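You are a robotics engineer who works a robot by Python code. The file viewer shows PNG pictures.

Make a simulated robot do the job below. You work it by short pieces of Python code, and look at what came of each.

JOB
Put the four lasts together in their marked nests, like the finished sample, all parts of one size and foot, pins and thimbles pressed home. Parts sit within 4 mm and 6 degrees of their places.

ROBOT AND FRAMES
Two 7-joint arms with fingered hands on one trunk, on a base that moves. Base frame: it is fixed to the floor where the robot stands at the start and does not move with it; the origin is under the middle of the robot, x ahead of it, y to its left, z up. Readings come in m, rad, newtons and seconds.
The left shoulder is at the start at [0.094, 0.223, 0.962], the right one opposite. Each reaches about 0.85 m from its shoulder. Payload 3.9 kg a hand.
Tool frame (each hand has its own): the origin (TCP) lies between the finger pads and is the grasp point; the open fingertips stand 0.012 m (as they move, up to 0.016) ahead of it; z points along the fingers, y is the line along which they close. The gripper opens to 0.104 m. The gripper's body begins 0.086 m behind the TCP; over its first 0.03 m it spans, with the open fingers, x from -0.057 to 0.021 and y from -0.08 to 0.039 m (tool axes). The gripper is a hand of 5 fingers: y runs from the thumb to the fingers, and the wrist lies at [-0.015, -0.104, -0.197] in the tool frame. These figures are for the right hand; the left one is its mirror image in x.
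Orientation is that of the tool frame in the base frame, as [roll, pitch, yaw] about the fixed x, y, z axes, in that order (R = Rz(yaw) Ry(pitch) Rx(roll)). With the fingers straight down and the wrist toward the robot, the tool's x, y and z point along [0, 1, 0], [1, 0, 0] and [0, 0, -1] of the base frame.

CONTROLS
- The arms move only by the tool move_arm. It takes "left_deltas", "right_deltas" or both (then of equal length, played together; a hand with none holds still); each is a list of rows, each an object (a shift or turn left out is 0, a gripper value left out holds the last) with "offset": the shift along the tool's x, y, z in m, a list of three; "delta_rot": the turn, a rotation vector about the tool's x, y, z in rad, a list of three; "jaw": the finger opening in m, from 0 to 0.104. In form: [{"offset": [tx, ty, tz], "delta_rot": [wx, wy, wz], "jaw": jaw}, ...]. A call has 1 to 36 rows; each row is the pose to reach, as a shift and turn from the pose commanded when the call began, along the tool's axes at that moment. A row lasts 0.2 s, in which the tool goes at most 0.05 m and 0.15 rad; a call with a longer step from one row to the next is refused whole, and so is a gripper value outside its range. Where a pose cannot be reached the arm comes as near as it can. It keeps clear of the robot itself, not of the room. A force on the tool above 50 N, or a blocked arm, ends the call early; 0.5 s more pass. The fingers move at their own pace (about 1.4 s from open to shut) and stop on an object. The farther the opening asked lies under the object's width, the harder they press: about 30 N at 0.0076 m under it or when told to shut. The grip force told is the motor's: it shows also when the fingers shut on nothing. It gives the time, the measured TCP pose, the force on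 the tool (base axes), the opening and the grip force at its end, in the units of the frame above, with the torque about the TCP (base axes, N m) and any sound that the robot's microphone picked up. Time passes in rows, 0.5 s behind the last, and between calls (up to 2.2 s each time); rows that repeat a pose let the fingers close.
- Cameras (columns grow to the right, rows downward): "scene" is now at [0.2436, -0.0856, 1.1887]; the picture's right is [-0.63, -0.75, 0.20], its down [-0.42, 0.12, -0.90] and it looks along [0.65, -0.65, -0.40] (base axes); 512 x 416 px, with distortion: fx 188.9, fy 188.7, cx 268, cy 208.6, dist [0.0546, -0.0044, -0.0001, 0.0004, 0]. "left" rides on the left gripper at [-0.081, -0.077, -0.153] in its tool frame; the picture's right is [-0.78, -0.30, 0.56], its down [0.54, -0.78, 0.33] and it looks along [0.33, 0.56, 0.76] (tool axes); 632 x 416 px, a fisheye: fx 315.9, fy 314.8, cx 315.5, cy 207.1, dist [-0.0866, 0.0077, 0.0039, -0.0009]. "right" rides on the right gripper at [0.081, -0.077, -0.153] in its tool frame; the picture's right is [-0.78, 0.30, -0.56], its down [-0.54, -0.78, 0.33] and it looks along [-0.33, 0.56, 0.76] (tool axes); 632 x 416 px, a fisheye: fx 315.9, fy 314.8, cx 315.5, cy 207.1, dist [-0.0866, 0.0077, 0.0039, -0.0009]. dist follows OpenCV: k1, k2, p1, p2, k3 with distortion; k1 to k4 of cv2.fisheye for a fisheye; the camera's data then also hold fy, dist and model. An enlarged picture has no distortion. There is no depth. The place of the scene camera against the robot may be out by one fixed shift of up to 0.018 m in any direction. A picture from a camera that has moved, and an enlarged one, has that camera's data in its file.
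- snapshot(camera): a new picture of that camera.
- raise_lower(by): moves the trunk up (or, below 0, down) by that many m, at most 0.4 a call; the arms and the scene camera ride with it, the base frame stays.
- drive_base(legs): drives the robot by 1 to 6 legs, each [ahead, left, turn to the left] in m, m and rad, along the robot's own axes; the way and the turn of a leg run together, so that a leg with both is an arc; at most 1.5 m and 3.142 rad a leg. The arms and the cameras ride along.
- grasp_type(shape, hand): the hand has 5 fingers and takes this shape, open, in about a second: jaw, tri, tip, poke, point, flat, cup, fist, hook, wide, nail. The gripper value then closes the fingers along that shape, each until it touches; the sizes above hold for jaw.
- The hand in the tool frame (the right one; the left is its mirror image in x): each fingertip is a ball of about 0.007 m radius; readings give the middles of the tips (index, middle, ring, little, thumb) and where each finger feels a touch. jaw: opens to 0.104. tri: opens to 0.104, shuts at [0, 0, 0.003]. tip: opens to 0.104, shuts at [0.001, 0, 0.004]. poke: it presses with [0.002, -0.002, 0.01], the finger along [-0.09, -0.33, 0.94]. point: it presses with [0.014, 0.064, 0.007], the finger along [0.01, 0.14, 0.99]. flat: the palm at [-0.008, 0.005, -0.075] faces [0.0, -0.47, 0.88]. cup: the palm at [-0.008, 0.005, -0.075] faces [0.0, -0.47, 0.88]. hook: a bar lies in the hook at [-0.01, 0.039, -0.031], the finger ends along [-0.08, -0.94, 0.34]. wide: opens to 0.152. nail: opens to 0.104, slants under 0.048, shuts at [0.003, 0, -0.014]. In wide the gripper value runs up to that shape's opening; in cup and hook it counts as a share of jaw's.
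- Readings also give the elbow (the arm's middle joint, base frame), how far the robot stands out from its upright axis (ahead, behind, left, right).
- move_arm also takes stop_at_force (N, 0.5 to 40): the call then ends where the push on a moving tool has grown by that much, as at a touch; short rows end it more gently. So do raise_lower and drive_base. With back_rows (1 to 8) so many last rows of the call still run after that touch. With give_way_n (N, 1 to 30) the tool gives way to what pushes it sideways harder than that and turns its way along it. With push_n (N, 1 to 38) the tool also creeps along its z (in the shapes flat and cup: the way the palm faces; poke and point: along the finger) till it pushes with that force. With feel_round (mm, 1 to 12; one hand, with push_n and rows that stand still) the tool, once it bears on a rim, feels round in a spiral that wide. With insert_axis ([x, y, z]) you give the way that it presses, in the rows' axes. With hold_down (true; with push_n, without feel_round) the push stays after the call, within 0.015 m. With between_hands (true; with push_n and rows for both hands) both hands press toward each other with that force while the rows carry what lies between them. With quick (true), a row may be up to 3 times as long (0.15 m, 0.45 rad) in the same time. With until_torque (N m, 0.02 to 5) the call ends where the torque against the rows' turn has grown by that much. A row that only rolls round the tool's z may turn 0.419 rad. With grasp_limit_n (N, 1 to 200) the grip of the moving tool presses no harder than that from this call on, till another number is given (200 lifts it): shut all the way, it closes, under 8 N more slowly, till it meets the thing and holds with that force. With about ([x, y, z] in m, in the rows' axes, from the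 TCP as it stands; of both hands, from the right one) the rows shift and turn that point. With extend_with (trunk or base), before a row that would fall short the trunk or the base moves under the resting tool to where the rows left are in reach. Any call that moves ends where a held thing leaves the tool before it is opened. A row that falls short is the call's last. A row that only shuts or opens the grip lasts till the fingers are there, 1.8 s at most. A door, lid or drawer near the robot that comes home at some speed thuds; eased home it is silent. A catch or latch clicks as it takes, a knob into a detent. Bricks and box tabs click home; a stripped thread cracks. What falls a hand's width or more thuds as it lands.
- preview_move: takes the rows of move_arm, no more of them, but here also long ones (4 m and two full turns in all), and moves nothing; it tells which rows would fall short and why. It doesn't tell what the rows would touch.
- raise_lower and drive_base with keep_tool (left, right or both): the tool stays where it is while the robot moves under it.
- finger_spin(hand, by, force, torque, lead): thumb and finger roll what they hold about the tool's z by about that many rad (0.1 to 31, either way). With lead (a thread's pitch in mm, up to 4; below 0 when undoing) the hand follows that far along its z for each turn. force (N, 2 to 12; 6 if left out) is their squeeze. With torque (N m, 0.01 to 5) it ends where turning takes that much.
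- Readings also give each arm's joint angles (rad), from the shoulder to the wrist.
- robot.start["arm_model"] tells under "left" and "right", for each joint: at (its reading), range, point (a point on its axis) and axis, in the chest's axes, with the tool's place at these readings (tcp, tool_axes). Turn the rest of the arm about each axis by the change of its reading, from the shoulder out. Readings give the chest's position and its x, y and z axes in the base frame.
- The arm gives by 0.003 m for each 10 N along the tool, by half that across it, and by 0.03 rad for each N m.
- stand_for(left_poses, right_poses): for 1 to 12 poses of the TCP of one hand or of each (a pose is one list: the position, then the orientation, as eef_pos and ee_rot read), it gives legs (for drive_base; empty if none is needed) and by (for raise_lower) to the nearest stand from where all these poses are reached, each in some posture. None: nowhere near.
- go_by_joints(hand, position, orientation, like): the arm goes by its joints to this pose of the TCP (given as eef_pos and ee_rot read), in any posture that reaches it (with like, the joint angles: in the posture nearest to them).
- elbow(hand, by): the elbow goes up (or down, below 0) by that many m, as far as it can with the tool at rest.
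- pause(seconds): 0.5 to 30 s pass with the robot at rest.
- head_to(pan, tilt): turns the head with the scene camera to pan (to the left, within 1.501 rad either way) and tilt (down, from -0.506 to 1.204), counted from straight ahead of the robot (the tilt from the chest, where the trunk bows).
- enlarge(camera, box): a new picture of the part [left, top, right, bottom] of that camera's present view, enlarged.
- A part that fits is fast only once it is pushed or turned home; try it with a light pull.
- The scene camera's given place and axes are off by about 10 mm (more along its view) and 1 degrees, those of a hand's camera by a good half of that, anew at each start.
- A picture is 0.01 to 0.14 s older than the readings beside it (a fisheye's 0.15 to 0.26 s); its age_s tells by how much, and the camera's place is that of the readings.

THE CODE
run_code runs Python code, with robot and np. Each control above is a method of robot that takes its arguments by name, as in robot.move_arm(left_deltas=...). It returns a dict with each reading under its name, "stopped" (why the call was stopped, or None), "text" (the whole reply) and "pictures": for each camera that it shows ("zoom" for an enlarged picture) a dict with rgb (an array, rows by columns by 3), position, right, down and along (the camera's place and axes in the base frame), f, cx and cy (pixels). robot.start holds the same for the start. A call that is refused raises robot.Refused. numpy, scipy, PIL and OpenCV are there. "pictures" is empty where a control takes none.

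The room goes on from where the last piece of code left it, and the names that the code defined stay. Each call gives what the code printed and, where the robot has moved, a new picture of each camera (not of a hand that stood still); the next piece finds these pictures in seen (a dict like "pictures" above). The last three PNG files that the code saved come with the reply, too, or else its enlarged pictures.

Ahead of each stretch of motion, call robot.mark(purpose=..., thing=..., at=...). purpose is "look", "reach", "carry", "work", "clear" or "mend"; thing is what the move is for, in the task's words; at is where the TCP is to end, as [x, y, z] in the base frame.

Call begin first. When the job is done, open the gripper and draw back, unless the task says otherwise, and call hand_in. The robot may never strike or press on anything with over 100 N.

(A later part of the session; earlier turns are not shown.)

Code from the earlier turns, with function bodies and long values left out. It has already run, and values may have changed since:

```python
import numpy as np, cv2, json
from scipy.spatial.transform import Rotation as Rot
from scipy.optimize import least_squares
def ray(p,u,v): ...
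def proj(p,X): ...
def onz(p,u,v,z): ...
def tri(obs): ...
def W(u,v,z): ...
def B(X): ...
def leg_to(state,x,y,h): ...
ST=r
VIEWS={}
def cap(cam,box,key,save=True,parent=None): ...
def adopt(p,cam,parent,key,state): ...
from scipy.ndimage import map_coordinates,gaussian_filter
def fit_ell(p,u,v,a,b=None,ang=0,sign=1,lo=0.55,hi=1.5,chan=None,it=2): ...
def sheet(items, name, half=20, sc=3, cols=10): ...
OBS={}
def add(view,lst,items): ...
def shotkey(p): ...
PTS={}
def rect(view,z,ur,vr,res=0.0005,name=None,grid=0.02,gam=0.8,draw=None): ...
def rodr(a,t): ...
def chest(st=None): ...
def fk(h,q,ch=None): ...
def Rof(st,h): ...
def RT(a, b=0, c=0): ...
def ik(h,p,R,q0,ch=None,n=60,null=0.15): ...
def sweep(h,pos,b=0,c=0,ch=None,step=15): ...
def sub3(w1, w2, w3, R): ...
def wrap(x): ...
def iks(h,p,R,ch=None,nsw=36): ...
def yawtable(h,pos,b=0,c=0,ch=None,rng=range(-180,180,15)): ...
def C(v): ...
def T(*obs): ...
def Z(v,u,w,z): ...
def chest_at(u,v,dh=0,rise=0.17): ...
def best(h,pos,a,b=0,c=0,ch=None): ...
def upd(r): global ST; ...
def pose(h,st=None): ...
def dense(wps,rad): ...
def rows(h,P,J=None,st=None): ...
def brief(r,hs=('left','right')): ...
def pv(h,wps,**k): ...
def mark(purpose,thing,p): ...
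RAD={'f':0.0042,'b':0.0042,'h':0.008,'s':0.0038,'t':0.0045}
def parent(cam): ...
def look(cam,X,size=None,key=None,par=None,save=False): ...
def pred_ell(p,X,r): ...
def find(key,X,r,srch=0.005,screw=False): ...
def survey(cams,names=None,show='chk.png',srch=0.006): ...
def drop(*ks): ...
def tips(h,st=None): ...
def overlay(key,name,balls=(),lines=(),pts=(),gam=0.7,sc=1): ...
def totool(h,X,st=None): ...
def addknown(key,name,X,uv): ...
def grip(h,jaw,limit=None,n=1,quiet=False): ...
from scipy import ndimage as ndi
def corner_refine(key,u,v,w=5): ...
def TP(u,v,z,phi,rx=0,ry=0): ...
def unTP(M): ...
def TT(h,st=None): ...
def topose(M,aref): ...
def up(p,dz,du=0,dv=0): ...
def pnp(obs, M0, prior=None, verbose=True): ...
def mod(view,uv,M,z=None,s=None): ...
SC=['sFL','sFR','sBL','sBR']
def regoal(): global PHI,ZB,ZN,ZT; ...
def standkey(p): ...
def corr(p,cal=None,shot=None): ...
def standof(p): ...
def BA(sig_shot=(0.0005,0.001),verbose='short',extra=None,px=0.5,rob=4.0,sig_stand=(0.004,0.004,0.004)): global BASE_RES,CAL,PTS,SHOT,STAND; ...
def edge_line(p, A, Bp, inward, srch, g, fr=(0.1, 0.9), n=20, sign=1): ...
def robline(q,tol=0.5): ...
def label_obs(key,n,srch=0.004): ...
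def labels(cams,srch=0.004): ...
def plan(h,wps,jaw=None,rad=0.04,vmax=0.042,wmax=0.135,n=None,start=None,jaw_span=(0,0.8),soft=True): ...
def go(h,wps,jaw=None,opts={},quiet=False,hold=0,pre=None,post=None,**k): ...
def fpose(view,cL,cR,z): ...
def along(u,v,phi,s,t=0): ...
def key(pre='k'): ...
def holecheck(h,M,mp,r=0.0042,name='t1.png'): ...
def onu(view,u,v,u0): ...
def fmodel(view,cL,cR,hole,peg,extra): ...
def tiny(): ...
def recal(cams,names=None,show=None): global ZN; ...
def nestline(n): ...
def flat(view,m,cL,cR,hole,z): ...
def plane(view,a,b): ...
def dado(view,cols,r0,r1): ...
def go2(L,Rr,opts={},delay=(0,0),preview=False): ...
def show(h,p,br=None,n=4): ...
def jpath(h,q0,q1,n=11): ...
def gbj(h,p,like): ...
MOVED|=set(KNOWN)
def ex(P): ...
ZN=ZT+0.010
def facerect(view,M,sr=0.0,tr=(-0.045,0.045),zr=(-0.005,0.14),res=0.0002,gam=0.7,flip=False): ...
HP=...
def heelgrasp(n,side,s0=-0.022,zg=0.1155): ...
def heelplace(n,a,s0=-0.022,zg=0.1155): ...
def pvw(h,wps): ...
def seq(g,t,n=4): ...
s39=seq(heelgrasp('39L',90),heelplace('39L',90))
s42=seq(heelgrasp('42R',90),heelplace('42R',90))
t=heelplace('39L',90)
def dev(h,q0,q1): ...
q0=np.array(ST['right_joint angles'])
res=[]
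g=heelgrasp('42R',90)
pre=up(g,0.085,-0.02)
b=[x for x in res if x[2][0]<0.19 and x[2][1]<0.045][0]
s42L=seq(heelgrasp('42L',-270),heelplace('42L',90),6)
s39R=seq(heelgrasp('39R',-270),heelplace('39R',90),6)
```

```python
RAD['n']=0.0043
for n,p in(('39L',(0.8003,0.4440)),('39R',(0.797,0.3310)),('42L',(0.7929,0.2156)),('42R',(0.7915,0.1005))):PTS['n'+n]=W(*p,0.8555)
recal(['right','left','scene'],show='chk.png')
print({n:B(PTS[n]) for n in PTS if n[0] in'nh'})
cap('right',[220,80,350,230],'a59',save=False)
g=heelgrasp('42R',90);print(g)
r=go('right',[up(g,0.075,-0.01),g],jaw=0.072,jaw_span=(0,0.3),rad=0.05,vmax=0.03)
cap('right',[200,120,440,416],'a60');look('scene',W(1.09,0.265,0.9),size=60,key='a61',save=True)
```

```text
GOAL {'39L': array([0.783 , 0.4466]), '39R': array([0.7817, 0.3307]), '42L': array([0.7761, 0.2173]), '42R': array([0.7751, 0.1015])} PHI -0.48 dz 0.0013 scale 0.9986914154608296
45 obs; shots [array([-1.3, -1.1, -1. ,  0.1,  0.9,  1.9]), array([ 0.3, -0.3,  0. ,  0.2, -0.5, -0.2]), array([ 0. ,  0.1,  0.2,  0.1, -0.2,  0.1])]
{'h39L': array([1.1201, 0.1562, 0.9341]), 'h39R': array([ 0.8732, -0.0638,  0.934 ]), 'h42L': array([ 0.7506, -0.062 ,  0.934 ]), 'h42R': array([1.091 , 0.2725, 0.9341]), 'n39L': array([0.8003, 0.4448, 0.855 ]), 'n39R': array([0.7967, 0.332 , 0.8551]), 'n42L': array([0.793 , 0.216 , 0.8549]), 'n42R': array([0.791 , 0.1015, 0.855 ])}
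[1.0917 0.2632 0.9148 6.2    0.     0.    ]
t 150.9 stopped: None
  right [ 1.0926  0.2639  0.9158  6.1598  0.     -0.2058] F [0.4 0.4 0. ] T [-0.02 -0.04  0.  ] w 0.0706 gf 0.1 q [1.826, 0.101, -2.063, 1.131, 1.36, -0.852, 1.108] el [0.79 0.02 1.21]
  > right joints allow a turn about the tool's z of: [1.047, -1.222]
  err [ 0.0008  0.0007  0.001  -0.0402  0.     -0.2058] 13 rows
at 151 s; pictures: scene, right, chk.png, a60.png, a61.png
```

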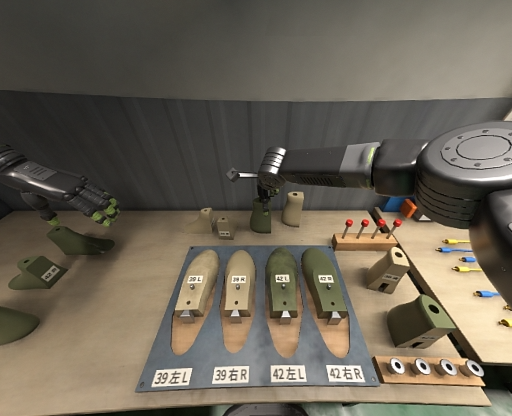

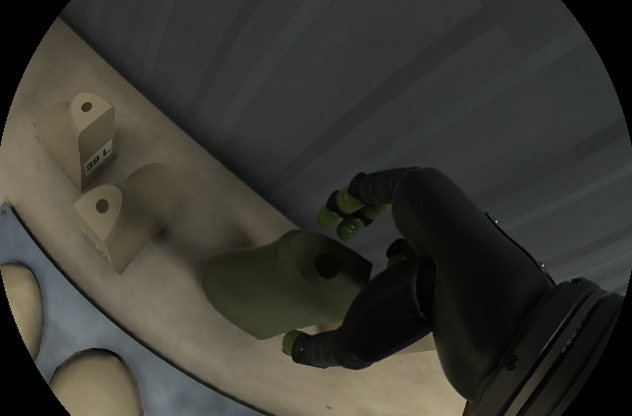

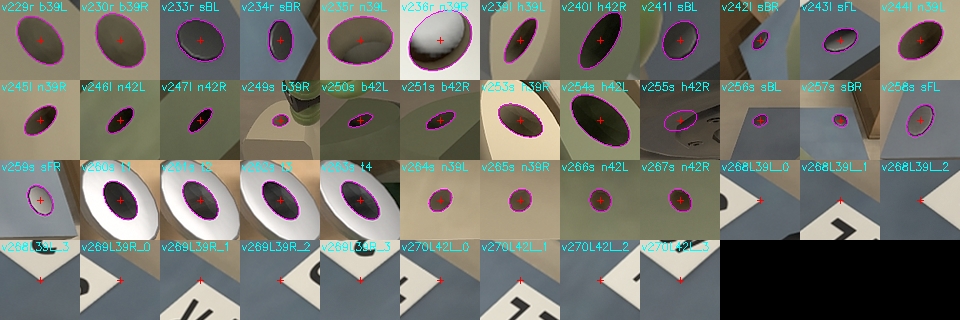

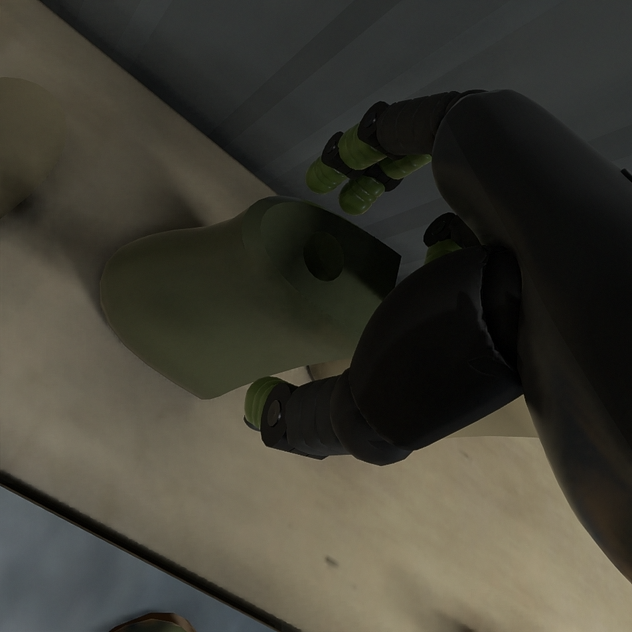

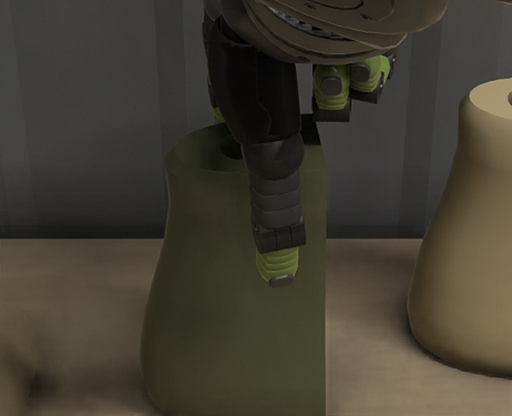

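```python
drop('v255');MOVED.add('h42R')
def hface(n):
    k=1.0 if n[:2]=='42' else 39/42;sg=1 if n[2]=='R' else -1
    zs=[0,0.004,0.014,0.024,0.046,0.07,0.092,0.11,0.130,0.134]
    med=np.array([0.031,0.033,0.033,0.032,0.0278,0.0238,0.0215,0.0205,0.0205,0.018])*k;lat=np.array([0.0325,0.0345,0.0345,0.0325,0.0278,0.0235,0.021,0.0203,0.0203,0.018])*k
    L,R=(med,-lat) if sg>0 else (lat,-med)
    return np.array([[0,t,z] for t,z in zip(L,zs)]),np.array([[0,t,z] for t,z in zip(R,zs)]),np.array([-0.0316*k,0.0004*sg,0.134]),0.0007*sg
def X3(M,P): return np.atleast_2d(P)@M[:3,:3].T+M[:3,3]
def hlines(n,M):
    L,R,hole,ts=hface(n);th=np.linspace(0,6.283,30)
    slot=np.array([[0,ts-0.0078,0],[0,ts-0.0078,0.047],[0,ts+0.0078,0.047],[0,ts+0.0078,0]])
    return [X3(M,np.vstack([L,R[::-1],L[:1]])),X3(M,slot),X3(M,hole+0.0082*np.stack([np.cos(th),np.sin(th),0*th],1))]
r=grip('right',0.0,limit=200)
cap('right',[200,120,440,416],'a62',save=False);overlay('a62','t1.png',lines=hlines('42R',HP['42R']),gam=0.55)
HOLD=np.linalg.inv(TT('right'))@HP['42R']
FP={'42R':(0.7747,0.1008,-0.4)}
tg=topose(TP(FP['42R'][0]-0.0005,FP['42R'][1],ZN,FP['42R'][2])@np.linalg.inv(HOLD),90);print(tg)
mark('carry','heel 42R',tg)
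p0=pose('right');wp=[up(p0,0.10,-0.005),up(tg,0.09),up(tg,0.056)]
if 'every row' in pv('right',wp)['text']:
    r=go('right',wp,rad=0.04,vmax=0.03,wmax=0.11,hold=1)
    M=TT('right')@HOLD;X=X3(M,[0,0,0.045])[0]
    cap('right',[200,120,440,416],'a63',save=False);look('left',X,size=90,key='a64');look('scene',X,size=90,key='a65')
    for k,nm in(('a63','t1.png'),('a64','t2.png'),('a65','t3.png')):overlay(k,nm,lines=hlines('42R',M),gam=0.6)
```

```text
t 153.1 stopped: None
  right [ 1.0928  0.2639  0.9162  6.1598  0.1146 -0.2058] F [ 0.4 -1.   1.7] T [0.01 0.07 0.  ] w 0.0337 gf 30.0 q [1.826, 0.101, -2.061, 1.129, 1.363, -0.852, 1.105] el [0.79 0.02 1.21]
  > left_mean force: [-0.03, -0.12, -0.19]
  > right_mean force: [0.23, -0.28, 0.12]
  > right_touch: [[0.0075, 0.0198, 0.0037], [-0.01, 0.0211, 0.004], -, -, [-0.0004, -0.0211, 0.0027]]
  > right joints allow a turn about the tool's z of: [1.047, -1.222]
  tips [[0.009, 0.0244, 0.0035], [-0.0095, 0.0251, 0.0039], [-0.0248, -0.0069, -0.0593], [-0.0363, -0.0061, -0.0663], [-0.0001, -0.0262, 0.0029]]
[ 0.7516  0.1021  0.9263 89.5598  0.1146 -0.2058]
17 rows: every row is in reach
right fingertips at the last pose, as now bent (base frame): [[0.598, -0.456, 0.978], [0.612, -0.468, 0.978], [0.597, -0.502, 1.042], [0.605, -0.511, 1.048], [0.567, -0.497, 0.979]]
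t 154.6 stopped: stopped in row 6 (right hand): the held thing left the tool; the commanded pose is now the measured one
  right [ 1.0841  0.2622  0.9951  7.7068 -0.1146  0.034 ] F [-0.4  0.1  0.1] T [ 0.    0.   -0.03] w 0.0033 gf 0.1 q [1.943, 0.141, -1.99, 1.175, 1.466, -0.946, 1.0] el [0.78 0.01 1.24]
  > right joints allow a turn about the tool's z of: [1.222, -1.222]
  > stopped in row 6 (right hand): the held thing left the tool; the commanded pose is now the measured one
  err [  0.3324   0.1601   0.0128 -81.853   -0.2292   0.2398] 22 rows
at 155 s; pictures: scene, right, t1.png, t2.png, t3.png
```

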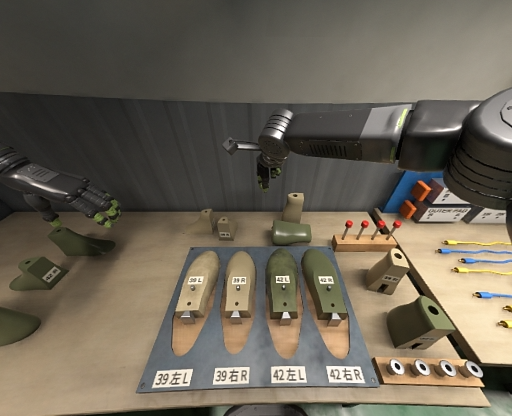

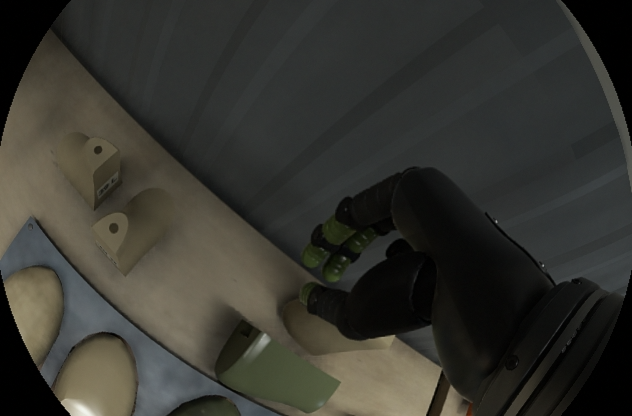

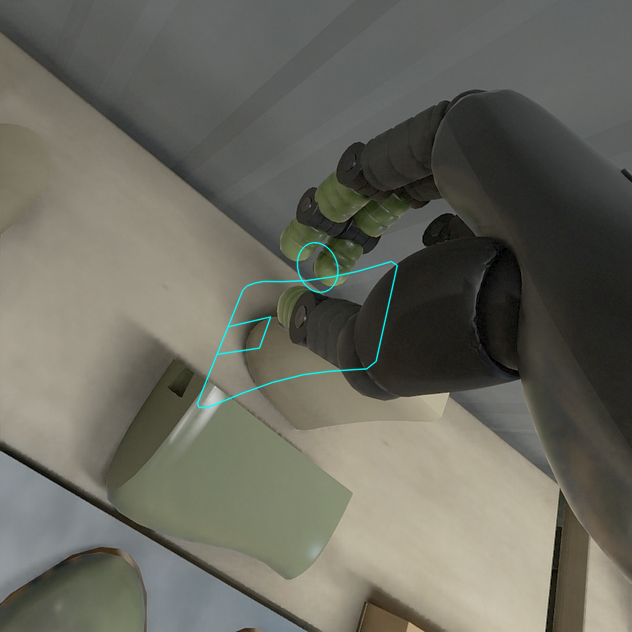

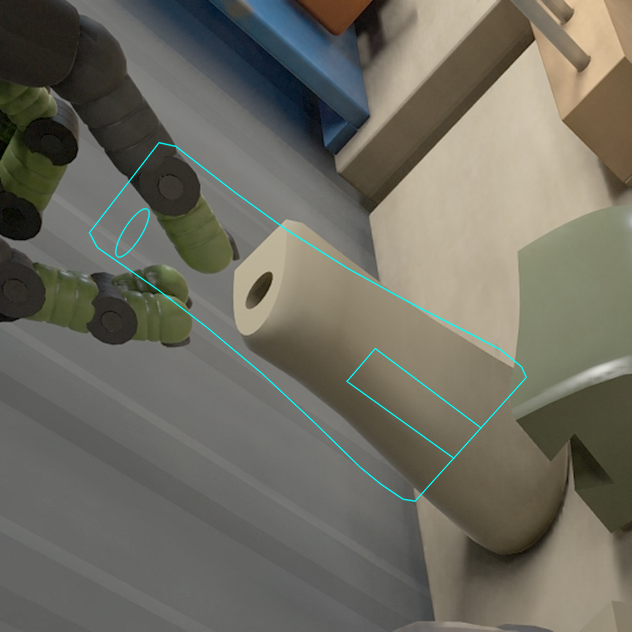

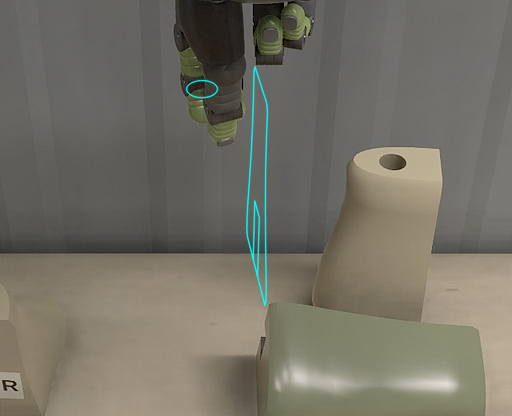

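```python
print(r['text'][-300:])
it=survey(['scene','left'],names=['h39L','b39R','b39L','n42L','n42R'],srch=0.01,show=None)
for p,e,l in it:
    k=l.split()[0][:-1];n=l.split()[1];print(l,(B(onz(C(k),e[0],e[1],PTS[n][2]))-B(PTS[n]))*1000);del OBS[(k,n)]
look('scene',W(1.05,0.19,0.83),size=70,key='a66',save=True);cap('right',[195,290,365,416],'a67');look('left',W(1.05,0.21,0.83),size=75,key='a68',save=True)
```

```text
: [0.691, 0.383, 0.587, 0.326]
chest position: [0.4923, -0.1364, 1.1534]
chest axes: [[0.6694, -0.7406, -0.0583], [0.7418, 0.6706, -0.0028], [0.0412, -0.0414, 0.9983]]
head pan, tilt: [0.0, 0.649]
stopped in row 6 (right hand): the held thing left the tool; the commanded pose is now the measured one
v271s h39L [-0.254  -0.3749  0.    ]
v272s b39R [-0.2427 -0.5307  0.    ]
v273s b39L [-0.2485 -0.5225  0.    ]
v274s n42L [-0.2262 -0.2414  0.    ]
v275s n42R [-1.1652  0.0073  0.    ]
v276l h39L [ 3.3235 -0.5486  0.    ]
v279l n42L [ 2.511  -0.1816  0.    ]
v280l n42R [ 1.6048 -0.111   0.    ]
at 155 s; pictures: a66.png, a67.png, a68.png
```

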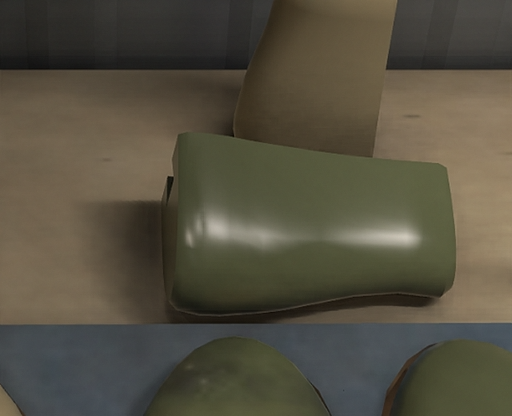

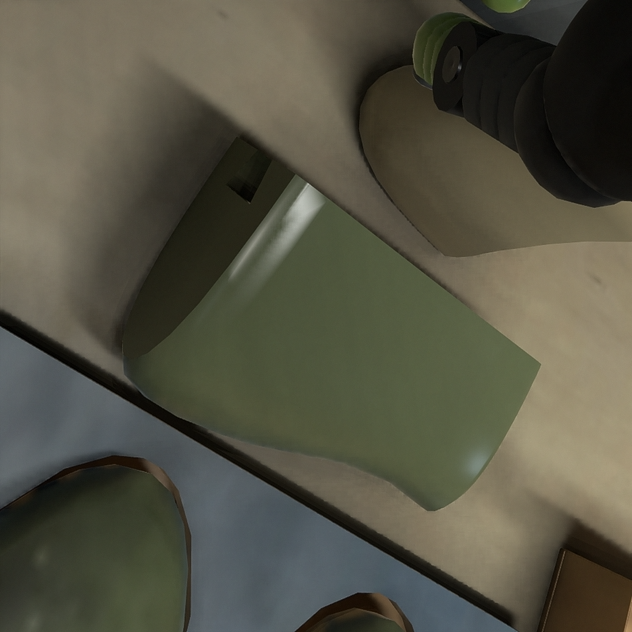

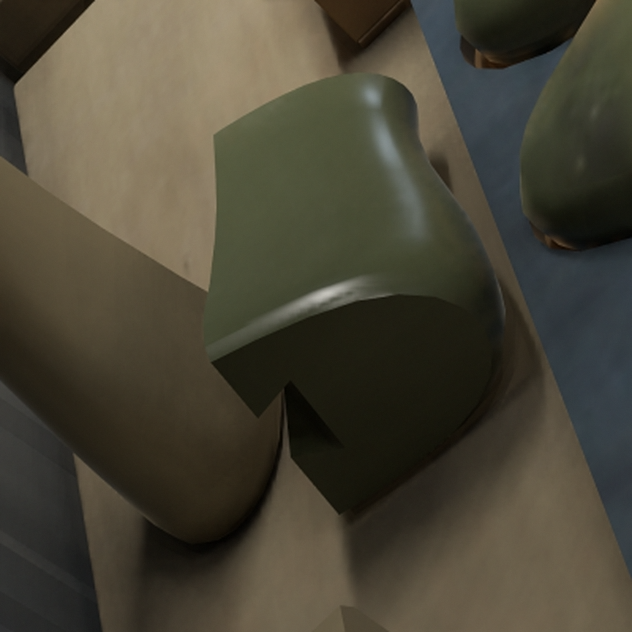

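```python
overlay('a60','t1.png',lines=hlines('42R',HP['42R']),gam=0.5)
overlay('a62','t2.png',lines=hlines('42R',HP['42R']),gam=0.5)
```

```text
at 155 s; pictures: t1.png, t2.png
```

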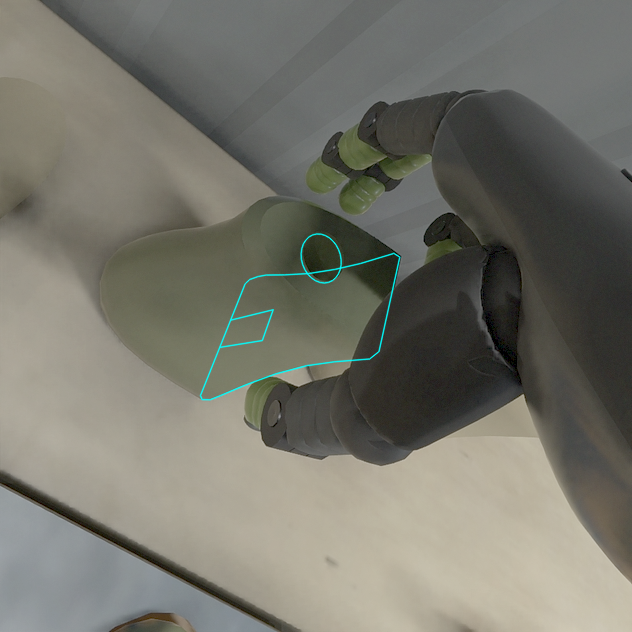

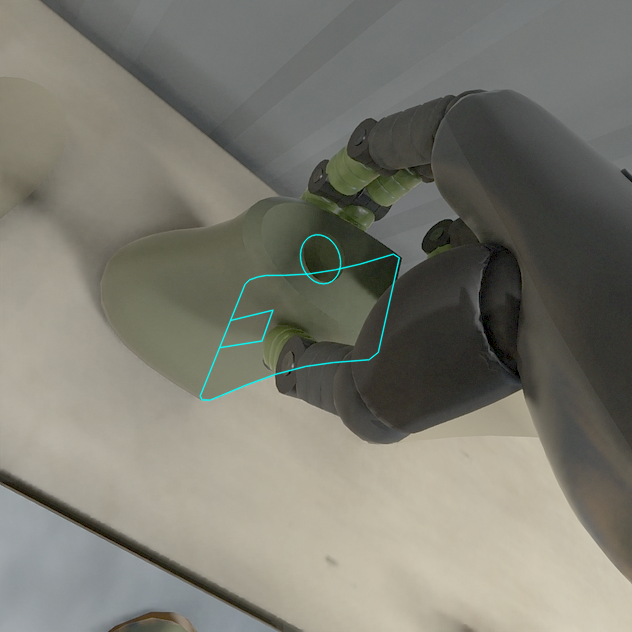

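```python
g=heelgrasp('39L',90,s0=-0.023,zg=0.108);print(g)
mark('reach','heel 39L',g)
r=go('right',[up(g,0.075),g],jaw=0.066,jaw_span=None,rad=0.04,vmax=0.02)
cap('right',[200,120,440,416],'a69',save=False);overlay('a69','t1.png',lines=hlines('39L',HP['39L']),gam=0.5)
look('scene',W(1.12,0.15,0.91),size=60,key='a70',save=True)
```

```text
[ 1.1202  0.1499  0.9073 -6.1     0.      0.    ]
t 157.5 stopped: None
  right [ 1.1207  0.1493  0.9093 -6.2161  0.1719 -0.034 ] F [ 0.  -0.8 -0.8] T [-0.01 -0.02 -0.02] w 0.0689 gf 0.0 q [1.789, 0.274, -2.07, 1.121, 1.304, -0.873, 1.161] el [ 0.78 -0.04  1.2 ]
  > right joints allow a turn about the tool's z of: [1.047, -1.222]
  err [ 0.0004 -0.0006  0.002  -0.1161  0.1719 -0.034 ] 13 rows
at 158 s; pictures: scene, right, t1.png, a70.png
```

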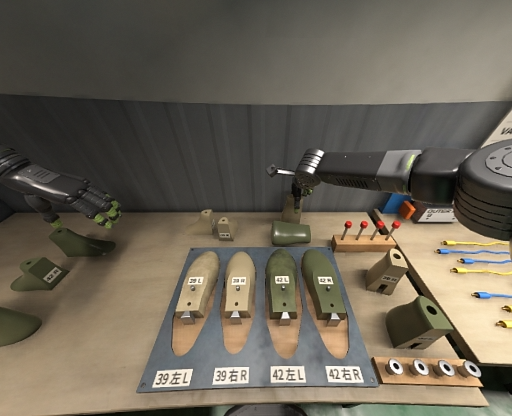

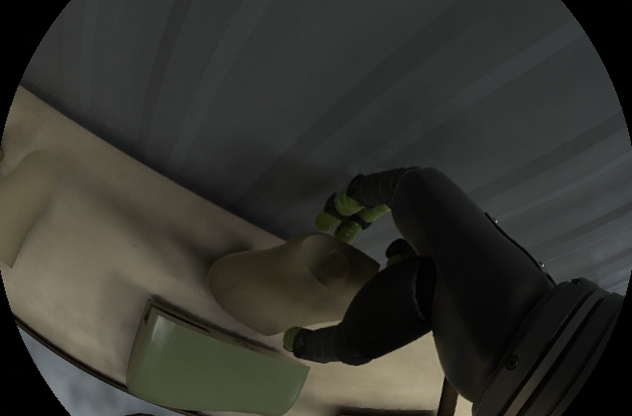

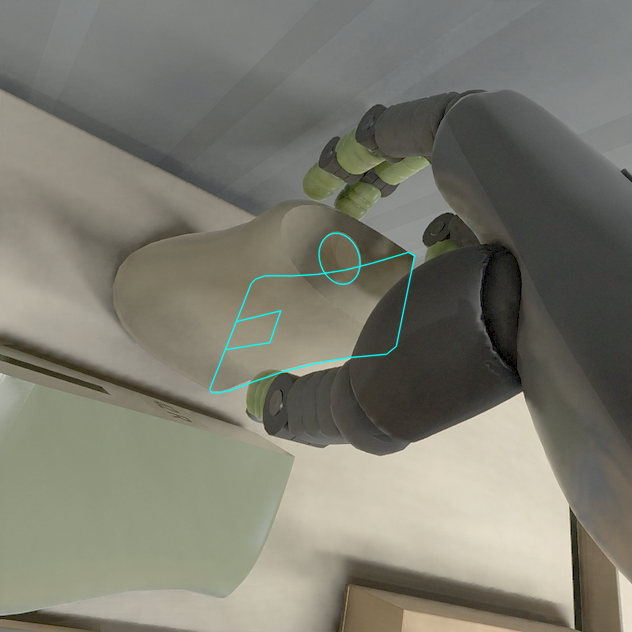

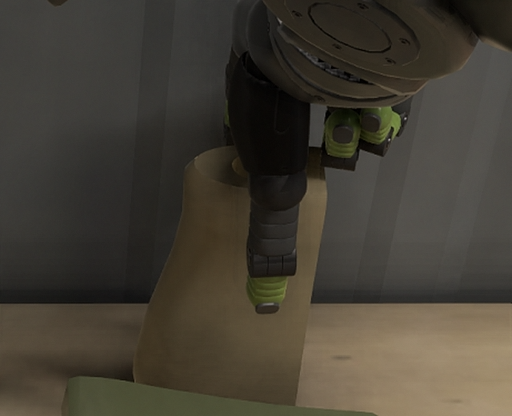

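```python
MOVED.add('h39L')
r=grip('right',0.0,limit=200)
cap('right',[200,120,440,416],'a71',save=False)
HOLD=np.linalg.inv(TT('right'))@HP['39L']
mark('carry','heel 39L',heelplace('39L',90))
r=go('right',[up(pose('right'),0.008)],vmax=0.003,soft=False,hold=3)
print(r['right_fingertips'])
cap('right',[200,120,440,416],'a72',save=False);overlay('a72','t1.png',lines=hlines('39L',TT('right')@HOLD),gam=0.5)
```

```text
t 159.9 stopped: None
  right [ 1.1209  0.1488  0.9082 -6.2161  0.2865 -0.034 ] F [0.  0.9 0.2] T [-0.04  0.02  0.01] w 0.0298 gf 29.6 q [1.789, 0.276, -2.07, 1.122, 1.302, -0.873, 1.164] el [ 0.78 -0.04  1.2 ]
  > left_mean force: [0.11, 0.17, 0.03]
  > right_mean force: [0.04, -0.02, 0.22]
  > right_touch: [[0.0089, 0.0184, 0.005], [-0.0081, 0.0204, 0.0041], -, -, [-0.0008, -0.022, 0.0043]]
  > right joints allow a turn about the tool's z of: [1.047, -1.222]
  tips [[0.0101, 0.0226, 0.0042], [-0.0082, 0.0248, 0.0031], [-0.025, -0.0071, -0.0606], [-0.036, -0.008, -0.0667], [-0.0005, -0.027, 0.003]]
t 161.6 stopped: None
  right [ 1.1189  0.1504  0.9154 -6.2161  0.1719 -0.034 ] F [ 0.3  0.4 -2.9] T [-0.04 -0.    0.01] w 0.029 gf 30.1 q [1.801, 0.279, -2.063, 1.131, 1.307, -0.888, 1.157] el [ 0.78 -0.04  1.2 ]
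  > left_mean force: [0.1, -0.13, 0.22]
  > right_mean force: [0.04, 0.08, -3.03]
  > right_touch: [[0.0091, 0.0191, 0.0045], [-0.0087, 0.0198, 0.0038], -, -, [-0.0006, -0.022, 0.0044]]
  > right joints allow a turn about the tool's z of: [1.047, -1.222]
  err [-0.002   0.0016 -0.0008  0.     -0.1146  0.    ] 8 rows
[[0.0095, 0.0213, 0.004], [-0.009, 0.0237, 0.0041], [-0.0259, -0.0048, -0.065], [-0.0375, -0.0049, -0.07], [-0.0005, -0.027, 0.003]]
at 162 s; pictures: scene, right, t1.png
```

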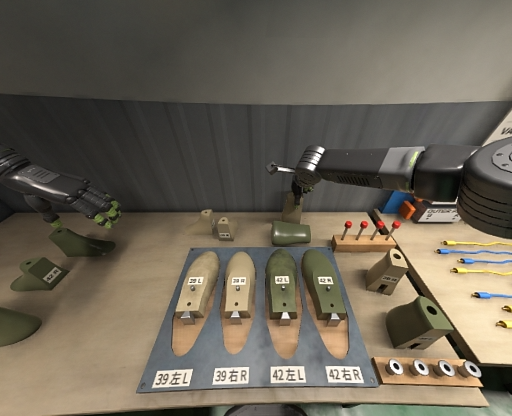

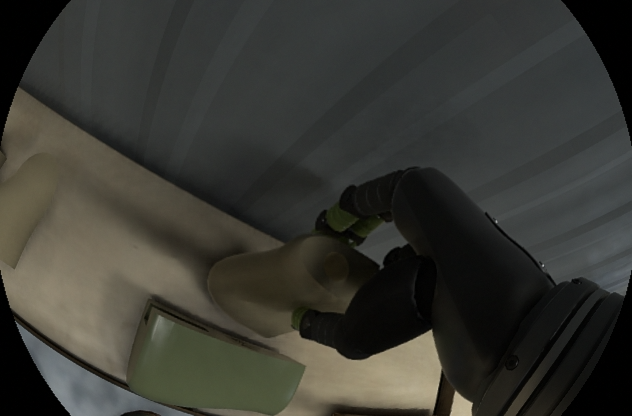

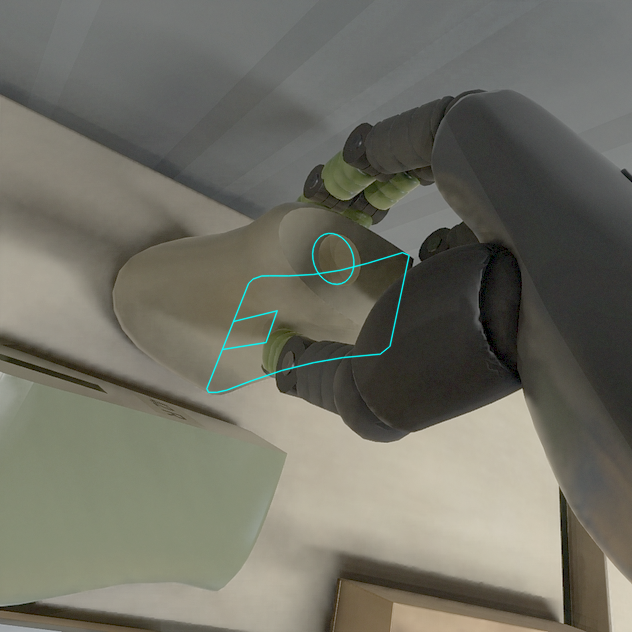

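```python
RAMP=[2.5]
def plan(h,wps,jaw=None,rad=0.04,vmax=0.042,wmax=0.135,n=None,start=None,jaw_span=(0,0.8),soft=True,ramp=2.5):
    p0=pose(h) if start is None else np.array(start,float)
    wps=[p0]+[np.array(list(w)+[0]*(6-len(w)),float) for w in wps]
    D=dense(wps,rad);d=np.diff(D,axis=0)
    s=np.concatenate([[0],np.cumsum(np.maximum(np.linalg.norm(d[:,:3],axis=1)/vmax,np.radians(np.linalg.norm(d[:,3:6],axis=1))/wmax)+1e-9)])
    tail=[0.015,0.08,0.3,0.65] if soft else [0.33,0.67]
    for N in range(n or (4 if soft else 1),200):
        k=np.arange(N);v=np.minimum((k+1)/ramp,[tail[N-1-i] if N-1-i<len(tail) else 1 for i in k])
        if v.sum()>=s[-1]:break
    t=np.cumsum(v)/v.sum()*s[-1];P=np.stack([np.interp(t,s,D[:,j]) for j in range(6)],1)
    J=None
    if jaw is not None:
        j0=min(0.104,ST[h+'_grip_width']);J=[float(jaw)]*N if jaw_span is None else [float(j0+(jaw-j0)*np.clip(((i+1)/N-jaw_span[0])/(jaw_span[1]-jaw_span[0]),0,1)) for i in range(N)]
    return P,J
FP['39L']=(0.7852,0.4458,-0.1)
tg=topose(TP(FP['39L'][0]-0.0005,FP['39L'][1],ZN,FP['39L'][2])@np.linalg.inv(HOLD),90);print(tg)
p0=pose('right');wp=[up(p0,0.09,-0.005),up(tg,0.088),up(tg,0.057)]
r=go('right',wp,rad=0.04,vmax=0.024,wmax=0.1,ramp=6,hold=1)
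M=TT('right')@HOLD;X=X3(M,[0,0,0.045])[0]
cap('right',[200,120,440,416],'a73',save=False);look('left',X,size=150,key='a74');look('scene',X,size=90,key='a75')
for k,nm in(('a73','t1.png'),('a74','t2.png'),('a75','t3.png')):overlay(k,nm,lines=hlines('39L',M),gam=0.6)
```

```text
[ 0.7627  0.4466  0.9183 89.7839  0.2865 -0.034 ]
t 167.8 stopped: None
  right [ 0.7649  0.4474  0.9736 89.4105 -0.1146 -0.034 ] F [ 0.1  0.2 -2.6] T [ 0.   -0.01  0.05] w 0.0284 gf 30.5 q [1.861, 0.044, -1.73, 1.775, 1.665, -0.74, 0.173] el [0.79 0.04 1.23]
  > right_touch: [[0.0094, 0.0187, 0.0047], [-0.0092, 0.0207, 0.0035], -, -, [-0.0003, -0.0232, 0.0031]]
  > right joints allow a turn about the tool's z of: [1.571, -1.571]
  err [ 0.0023  0.0008 -0.0017 -0.3733 -0.4011  0.    ] 30 rows
at 168 s; pictures: scene, right, t1.png, t2.png, t3.png
```

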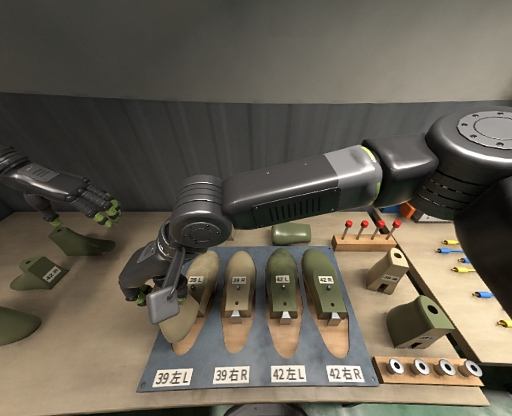

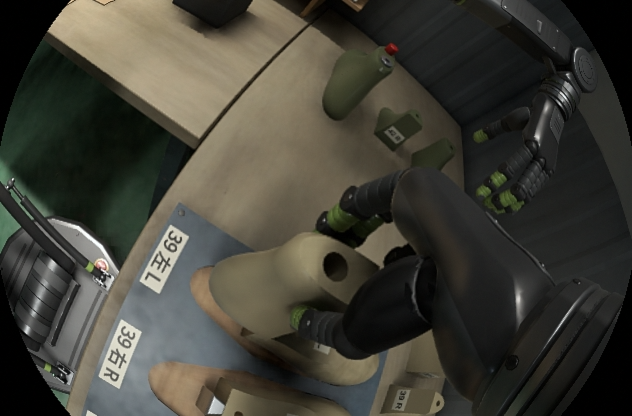

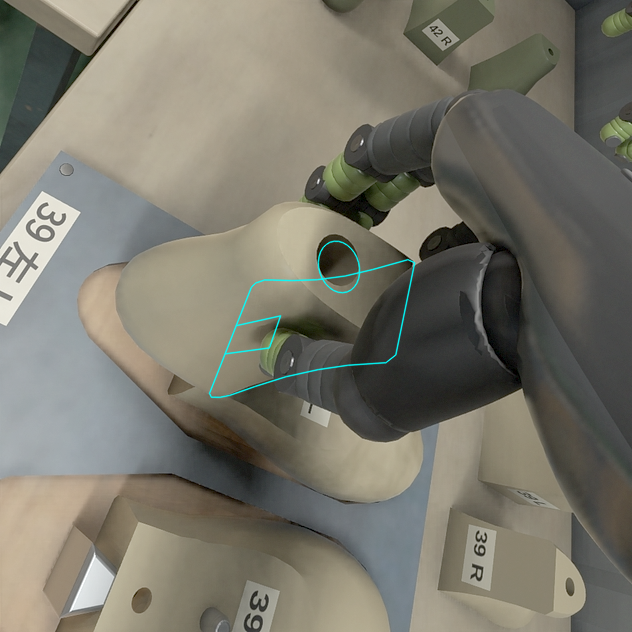

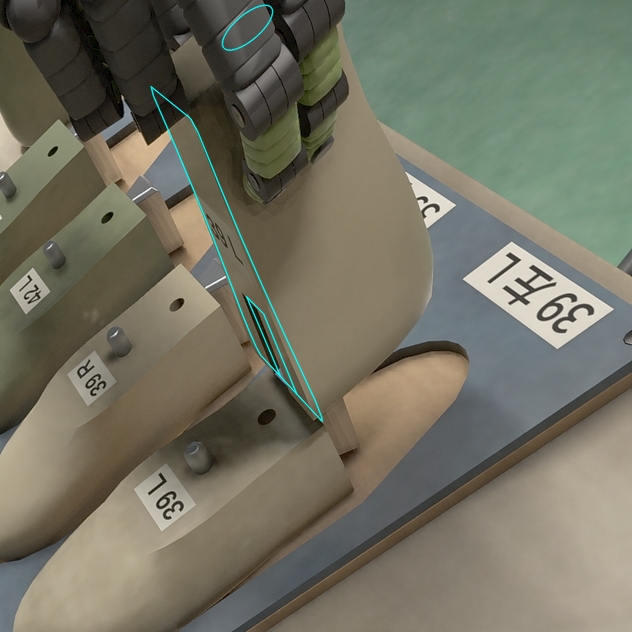

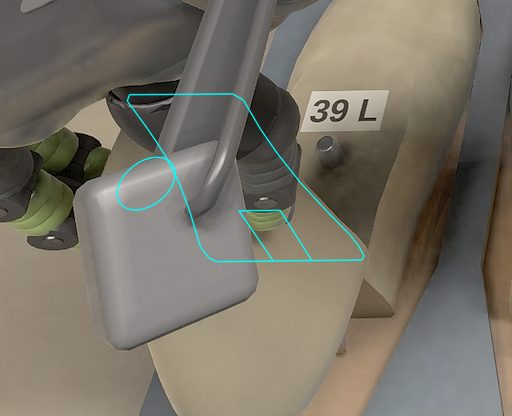

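```python
MOVED|={'n39L'}
recal(['left','right','scene'],names=SC+['n39R','n42L','n42R','b39R','b39L'])
def flines(n,M):
    k=1.0 if n[:2]=='42' else 39/42;sg=1 if n[2]=='R' else -1;L,R,_,ts=hface(n);th=np.linspace(0,6.283,30)
    face=np.vstack([L[:5],R[:5][::-1]]);hole=np.array([0.0163*k,0.0007*sg,0.046])+0.0043*np.stack([np.cos(th),np.sin(th),0*th],1)
    return [X3(M,face),X3(M,hole)]
def edgefit(segs,M0,prior=(0.003,)*3+(0.05,)*3,iters=(0.003,0.0015,0.001),verbose=True,centre=(0,0,0.05),dbg=None):
    # segs: (view, model polyline)
    M=M0.copy();G={}
    for v,_ in segs:
        if v not in G:G[v]=gaussian_filter(np.log(VIEWS[v]['rgb'].astype(float)+12),(0.9,0.9,0))
    Tc=np.eye(4);Tc[:3,3]=centre;x=np.zeros(6)
    def mk(x):
        D=np.eye(4);D[:3,:3]=Rot.from_rotvec(x[3:]).as_matrix();D[:3,3]=x[:3];return M0@Tc@D@np.linalg.inv(Tc)
    for sr in iters:
        M=mk(x);data=[]
        for v,pl in segs:
            p=C(v);pl=np.array(pl,float);s=np.r_[0,np.cumsum(np.linalg.norm(np.diff(pl,axis=0),axis=1))];t=np.arange(0.001,s[-1]-0.0009,0.0015)
            f=lambda t:np.stack([np.interp(t,s,pl[:,j]) for j in range(3)],1)
            Q=f(t);uv=proj(p,X3(M,Q));tn=proj(p,X3(M,f(t+0.0005)))-proj(p,X3(M,f(t-0.0005)));nn=np.stack([-tn[:,1],tn[:,0]],1);nn/=np.linalg.norm(nn,axis=1)[:,None]
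            d=X3(M,Q).mean(0)-p['position'];mmpx=np.linalg.norm(d)/p['f']*((d@p['along'])/np.linalg.norm(d))**1.5;o=np.arange(-sr/mmpx-2,sr/mmpx+2,0.5);g=G[v]
            ok=(uv[:,0]>4)&(uv[:,1]>4)&(uv[:,0]<g.shape[1]-5)&(uv[:,1]<g.shape[0]-5)
            xs=uv[:,:1]+nn[:,:1]*o;ys=uv[:,1:]+nn[:,1:]*o
            val=np.stack([map_coordinates(g[...,c],[ys,xs],order=1,mode='nearest') for c in range(3)],2);gr=np.linalg.norm(ndi.uniform_filter1d(np.gradient(val,axis=1),3,axis=0),axis=2)
            sc=np.minimum(gr,9)*np.exp(-0.5*(o/(0.8*o.max()))**2);i=sc.argmax(1);ok&=(i>0)&(i<len(o)-1)&(gr[np.arange(len(i)),i]>0.008)
            if ok.sum():data.append((p,Q[ok],(uv+nn*o[i][:,None])[ok],nn[ok],mmpx,v))
        def res(x):
            Mx=mk(x);return np.concatenate([np.sum((proj(p,X3(Mx,Q))-e)*nn,1)*mm/0.0003/np.sqrt(max(1,len(Q)/5)) for p,Q,e,nn,mm,v in data]+[x/np.array(prior)])
        s_=least_squares(res,x,x_scale=0.001,loss='cauchy',f_scale=0.8);x=s_.x
    M=mk(x)
    if verbose:
        print('fit',unTP(M),'sd',np.sqrt(np.diag(np.linalg.inv(s_.jac.T@s_.jac))).round(4))
        print('   res',[(v,len(Q),round(float(np.median(np.sum((proj(p,X3(M,Q))-e)*nn,1)*mm*1000)),2)) for p,Q,e,nn,mm,v in data])
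    return M
MF=TP(FP['39L'][0],FP['39L'][1],ZN,FP['39L'][2])
X=X3(M,[0,0,0.005])[0]
look('left',X,size=80,key='a76');look('scene',X,size=50,key='a77');look('right',X3(M,[0,-0.02,0.0])[0],size=100,key='a78')
for k,nm in(('a76','t1.png'),('a77','t2.png'),('a78','t3.png')):overlay(k,nm,lines=hlines('39L',M)+flines('39L',MF),gam=0.7)
```

```text
GOAL {'39L': array([0.783 , 0.4469]), '39R': array([0.7816, 0.3309]), '42L': array([0.7759, 0.2176]), '42R': array([0.7749, 0.1017])} PHI -0.52 dz 0.0014 scale 0.9987379122110036
27 obs; shots [array([ 0. ,  1.4, -0.3,  0.1,  0.2,  0.4]), array([-0.6, -0.7,  0.7,  0.8,  0.9,  0.1]), array([ 0.3,  0.2,  0.3, -0.2,  0.1,  0.3])]
at 168 s; pictures: t1.png, t2.png, t3.png
```

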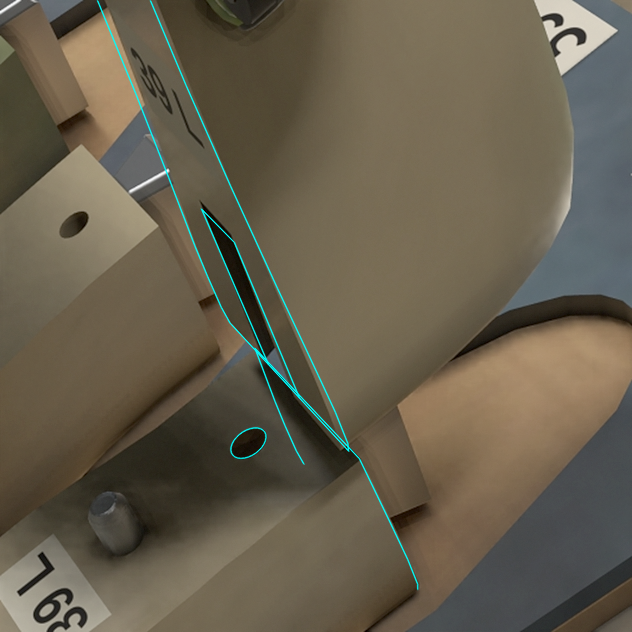

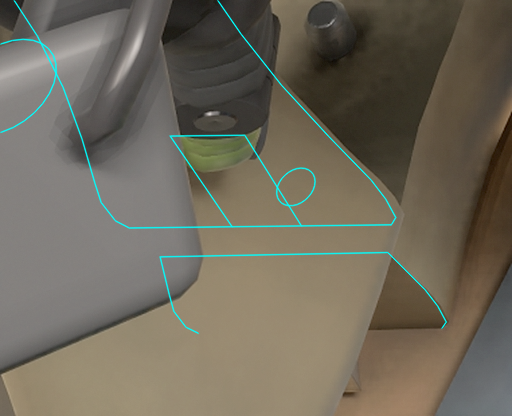

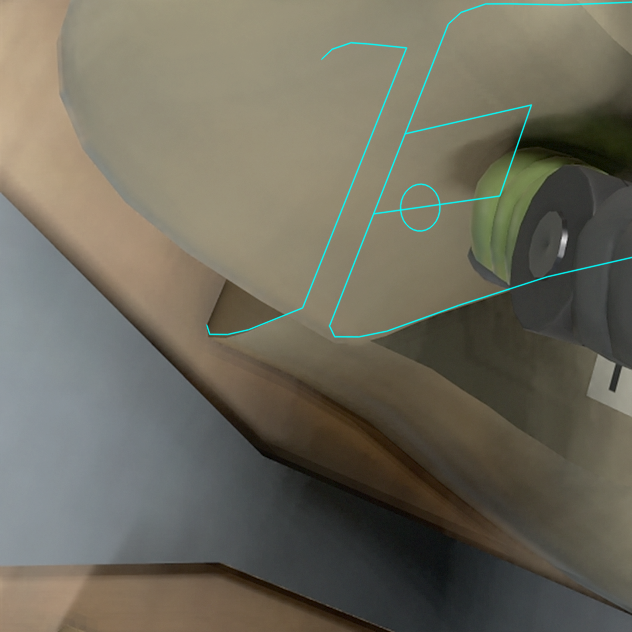

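```python
def hparts(n):
    L,R,hole,ts=hface(n);th=np.linspace(0,6.283,30);w=0.0078
    return dict(L=L,R=R,hole=hole+0.0082*np.stack([np.cos(th),np.sin(th),0*th],1),slot=np.array([[0,ts-w,0.002],[0,ts-w,0.047],[0,ts+w,0.047],[0,ts+w,0.002]]),top=np.array([L[-1],R[-1]]))
hp=hparts('39L')
segs=[('a76',hp['L'][1:7]),('a76',hp['R'][2:7]),('a76',hp['slot']),('a77',hp['R'][1:6]),('a78',hp['R'][1:5]),('a73',hp['hole']),('a74',hp['L'][5:9])]
M2=edgefit(segs,M);print(unTP(M))
fl=flines('39L',np.eye(4))
MF2=edgefit([('a76',fl[1]),('a76',hp['L'][1:5]),('a77',hp['R'][1:3]),('a77',np.array([[0,-0.028,0],[0,-0.016,0]])),('a13',fl[1]),('a13',np.array([hp['L'][4],hp['R'][4]]))],MF,prior=(0.003,0.003,0.0005,0.002,0.002,0.03),centre=(0,0,0.046))
for k,nm in(('a76','t1.png'),('a73','t2.png')):overlay(k,nm,lines=hlines('39L',M2)+flines('39L',MF2),gam=0.7)
```

```text
fit [ 0.7882  0.4449  0.867  -1.5343 -0.3857 -1.405 ] sd [0.0001 0.0002 0.0006 0.0044 0.0027 0.0036]
   res [('a76', 58, 0.0), ('a76', 50, -0.11), ('a76', 70, -0.11), ('a77', 44, -0.57), ('a78', 27, 0.47), ('a73', 34, -0.07), ('a74', 39, 0.06)]
[ 0.7877  0.4464  0.8648 -0.4733 -0.0008 -0.4011]
fit [ 0.7851  0.4453  0.809   0.5156  0.0027 -0.0057] sd [0.0001 0.0001 0.0002 0.002  0.0018 0.0031]
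   res [('a76', 17, -0.05), ('a76', 28, -0.03), ('a77', 6, 0.01), ('a77', 7, -0.0), ('a13', 17, 0.04), ('a13', 34, -0.14)]
at 168 s; pictures: t1.png, t2.png
```

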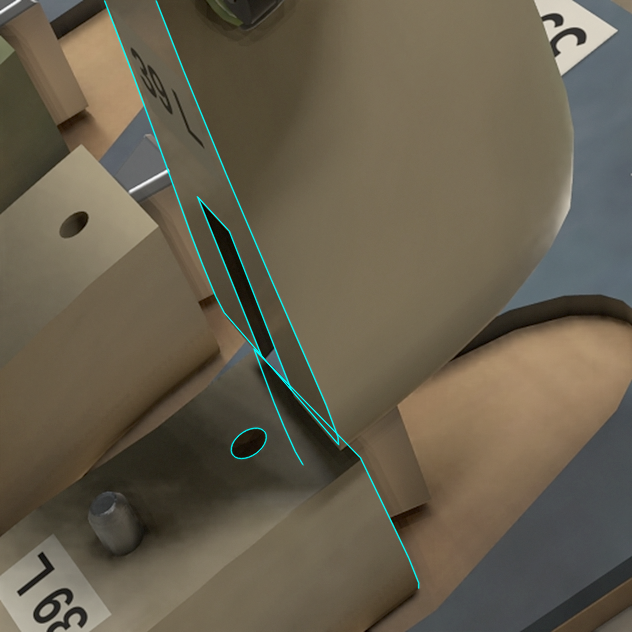

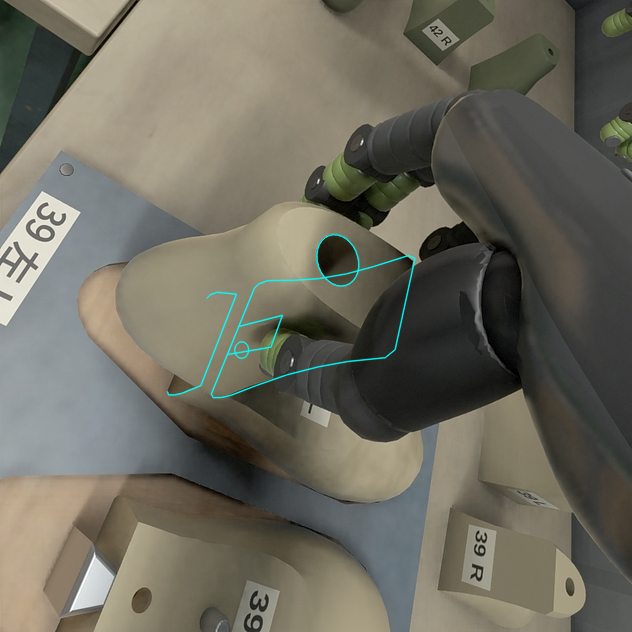

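```python
def Tr(s=0,t=0,z=0):
    M=np.eye(4);M[:3,3]=[s,t,z];return M
HOLD=np.linalg.inv(TT('right'))@M2
tg=topose(MF2@Tr(-0.001)@np.linalg.inv(HOLD),90);print(tg,pose('right'))
r=go('right',[up(tg,0.0505)],vmax=0.005,wmax=0.02,soft=False,hold=2)
def meas39L():
    M=TT('right')@HOLD;X=X3(M,[0,0,0.025])[0]
    recal(['left','scene'],names=SC+['n39R','n42L','n42R'])
    a=look('left',X,size=110);b=look('scene',X,size=55);c=look('right',X3(M,[0,0,0.07])[0],size=200)
    segs=[(a,hp['L'][1:8]),(a,hp['R'][2:7]),(a,hp['slot']),(b,hp['R'][1:6]),(c,hp['R'][1:5]),(c,hp['hole'])]
    M2=edgefit(segs,M);print('by hold',unTP(M));D=np.linalg.inv(MF2)@M2
    print('rel',D[:3,3],Rot.from_matrix(D[:3,:3]).as_rotvec(degrees=True))
    overlay(a,'t1.png',lines=hlines('39L',M2)+flines('39L',MF2));return M2
M2=meas39L()
```

```text
[ 0.7634  0.4463  0.9161 91.4694  1.2781 -0.4455] [ 0.7649  0.4474  0.9736 89.4105 -0.1146 -0.034 ]
t 169.1 stopped: None
  right [ 0.7624  0.4465  0.9675 91.6451  1.4897 -0.435 ] F [-0.4  0.4 -3. ] T [ 0.04 -0.05  0.  ] w 0.0283 gf 30.0 q [1.817, 0.052, -1.717, 1.758, 1.707, -0.749, 0.086] el [0.79 0.04 1.21]
  > left_mean force: [0.07, -0.13, 0.01]
  > right_mean force: [0.05, 0.02, -2.87]
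  > right_touch: [[0.0082, 0.018, 0.0048], [-0.0089, 0.02, 0.0032], -, -, [-0.0011, -0.0233, 0.0042]]
  > right joints allow a turn about the tool's z of: [1.571, -1.571]
  err [-0.001   0.0002  0.0009  0.1757  0.2116  0.0105] 6 rows
GOAL {'39L': array([0.7831, 0.4469]), '39R': array([0.7816, 0.3309]), '42L': array([0.7759, 0.2176]), '42R': array([0.7749, 0.1017])} PHI -0.53 dz 0.0014 scale 0.9986615553915559
17 obs; shots [array([ 0.1,  1. , -0.3,  0.5,  0.2,  0.4]), array([ 0.3,  0.2,  0.3, -0.2,  0.1,  0.1])]
fit [ 0.7852  0.4463  0.8596  1.8649  0.2109 -0.3133] sd [0.0001 0.0002 0.0006 0.0043 0.0031 0.0039]
   res [('v323', 68, 0.02), ('v323', 52, -0.05), ('v323', 70, -0.08), ('v324', 42, -0.51), ('v325', 27, 0.57), ('v325', 34, -0.06)]
by hold [ 0.7827  0.4455  0.8603  0.6915 -0.0113  0.2057]
rel [0.0001 0.0009 0.0507] [ 0.2119 -0.3051  1.3499]
at 169 s; pictures: scene, right, t1.png
```

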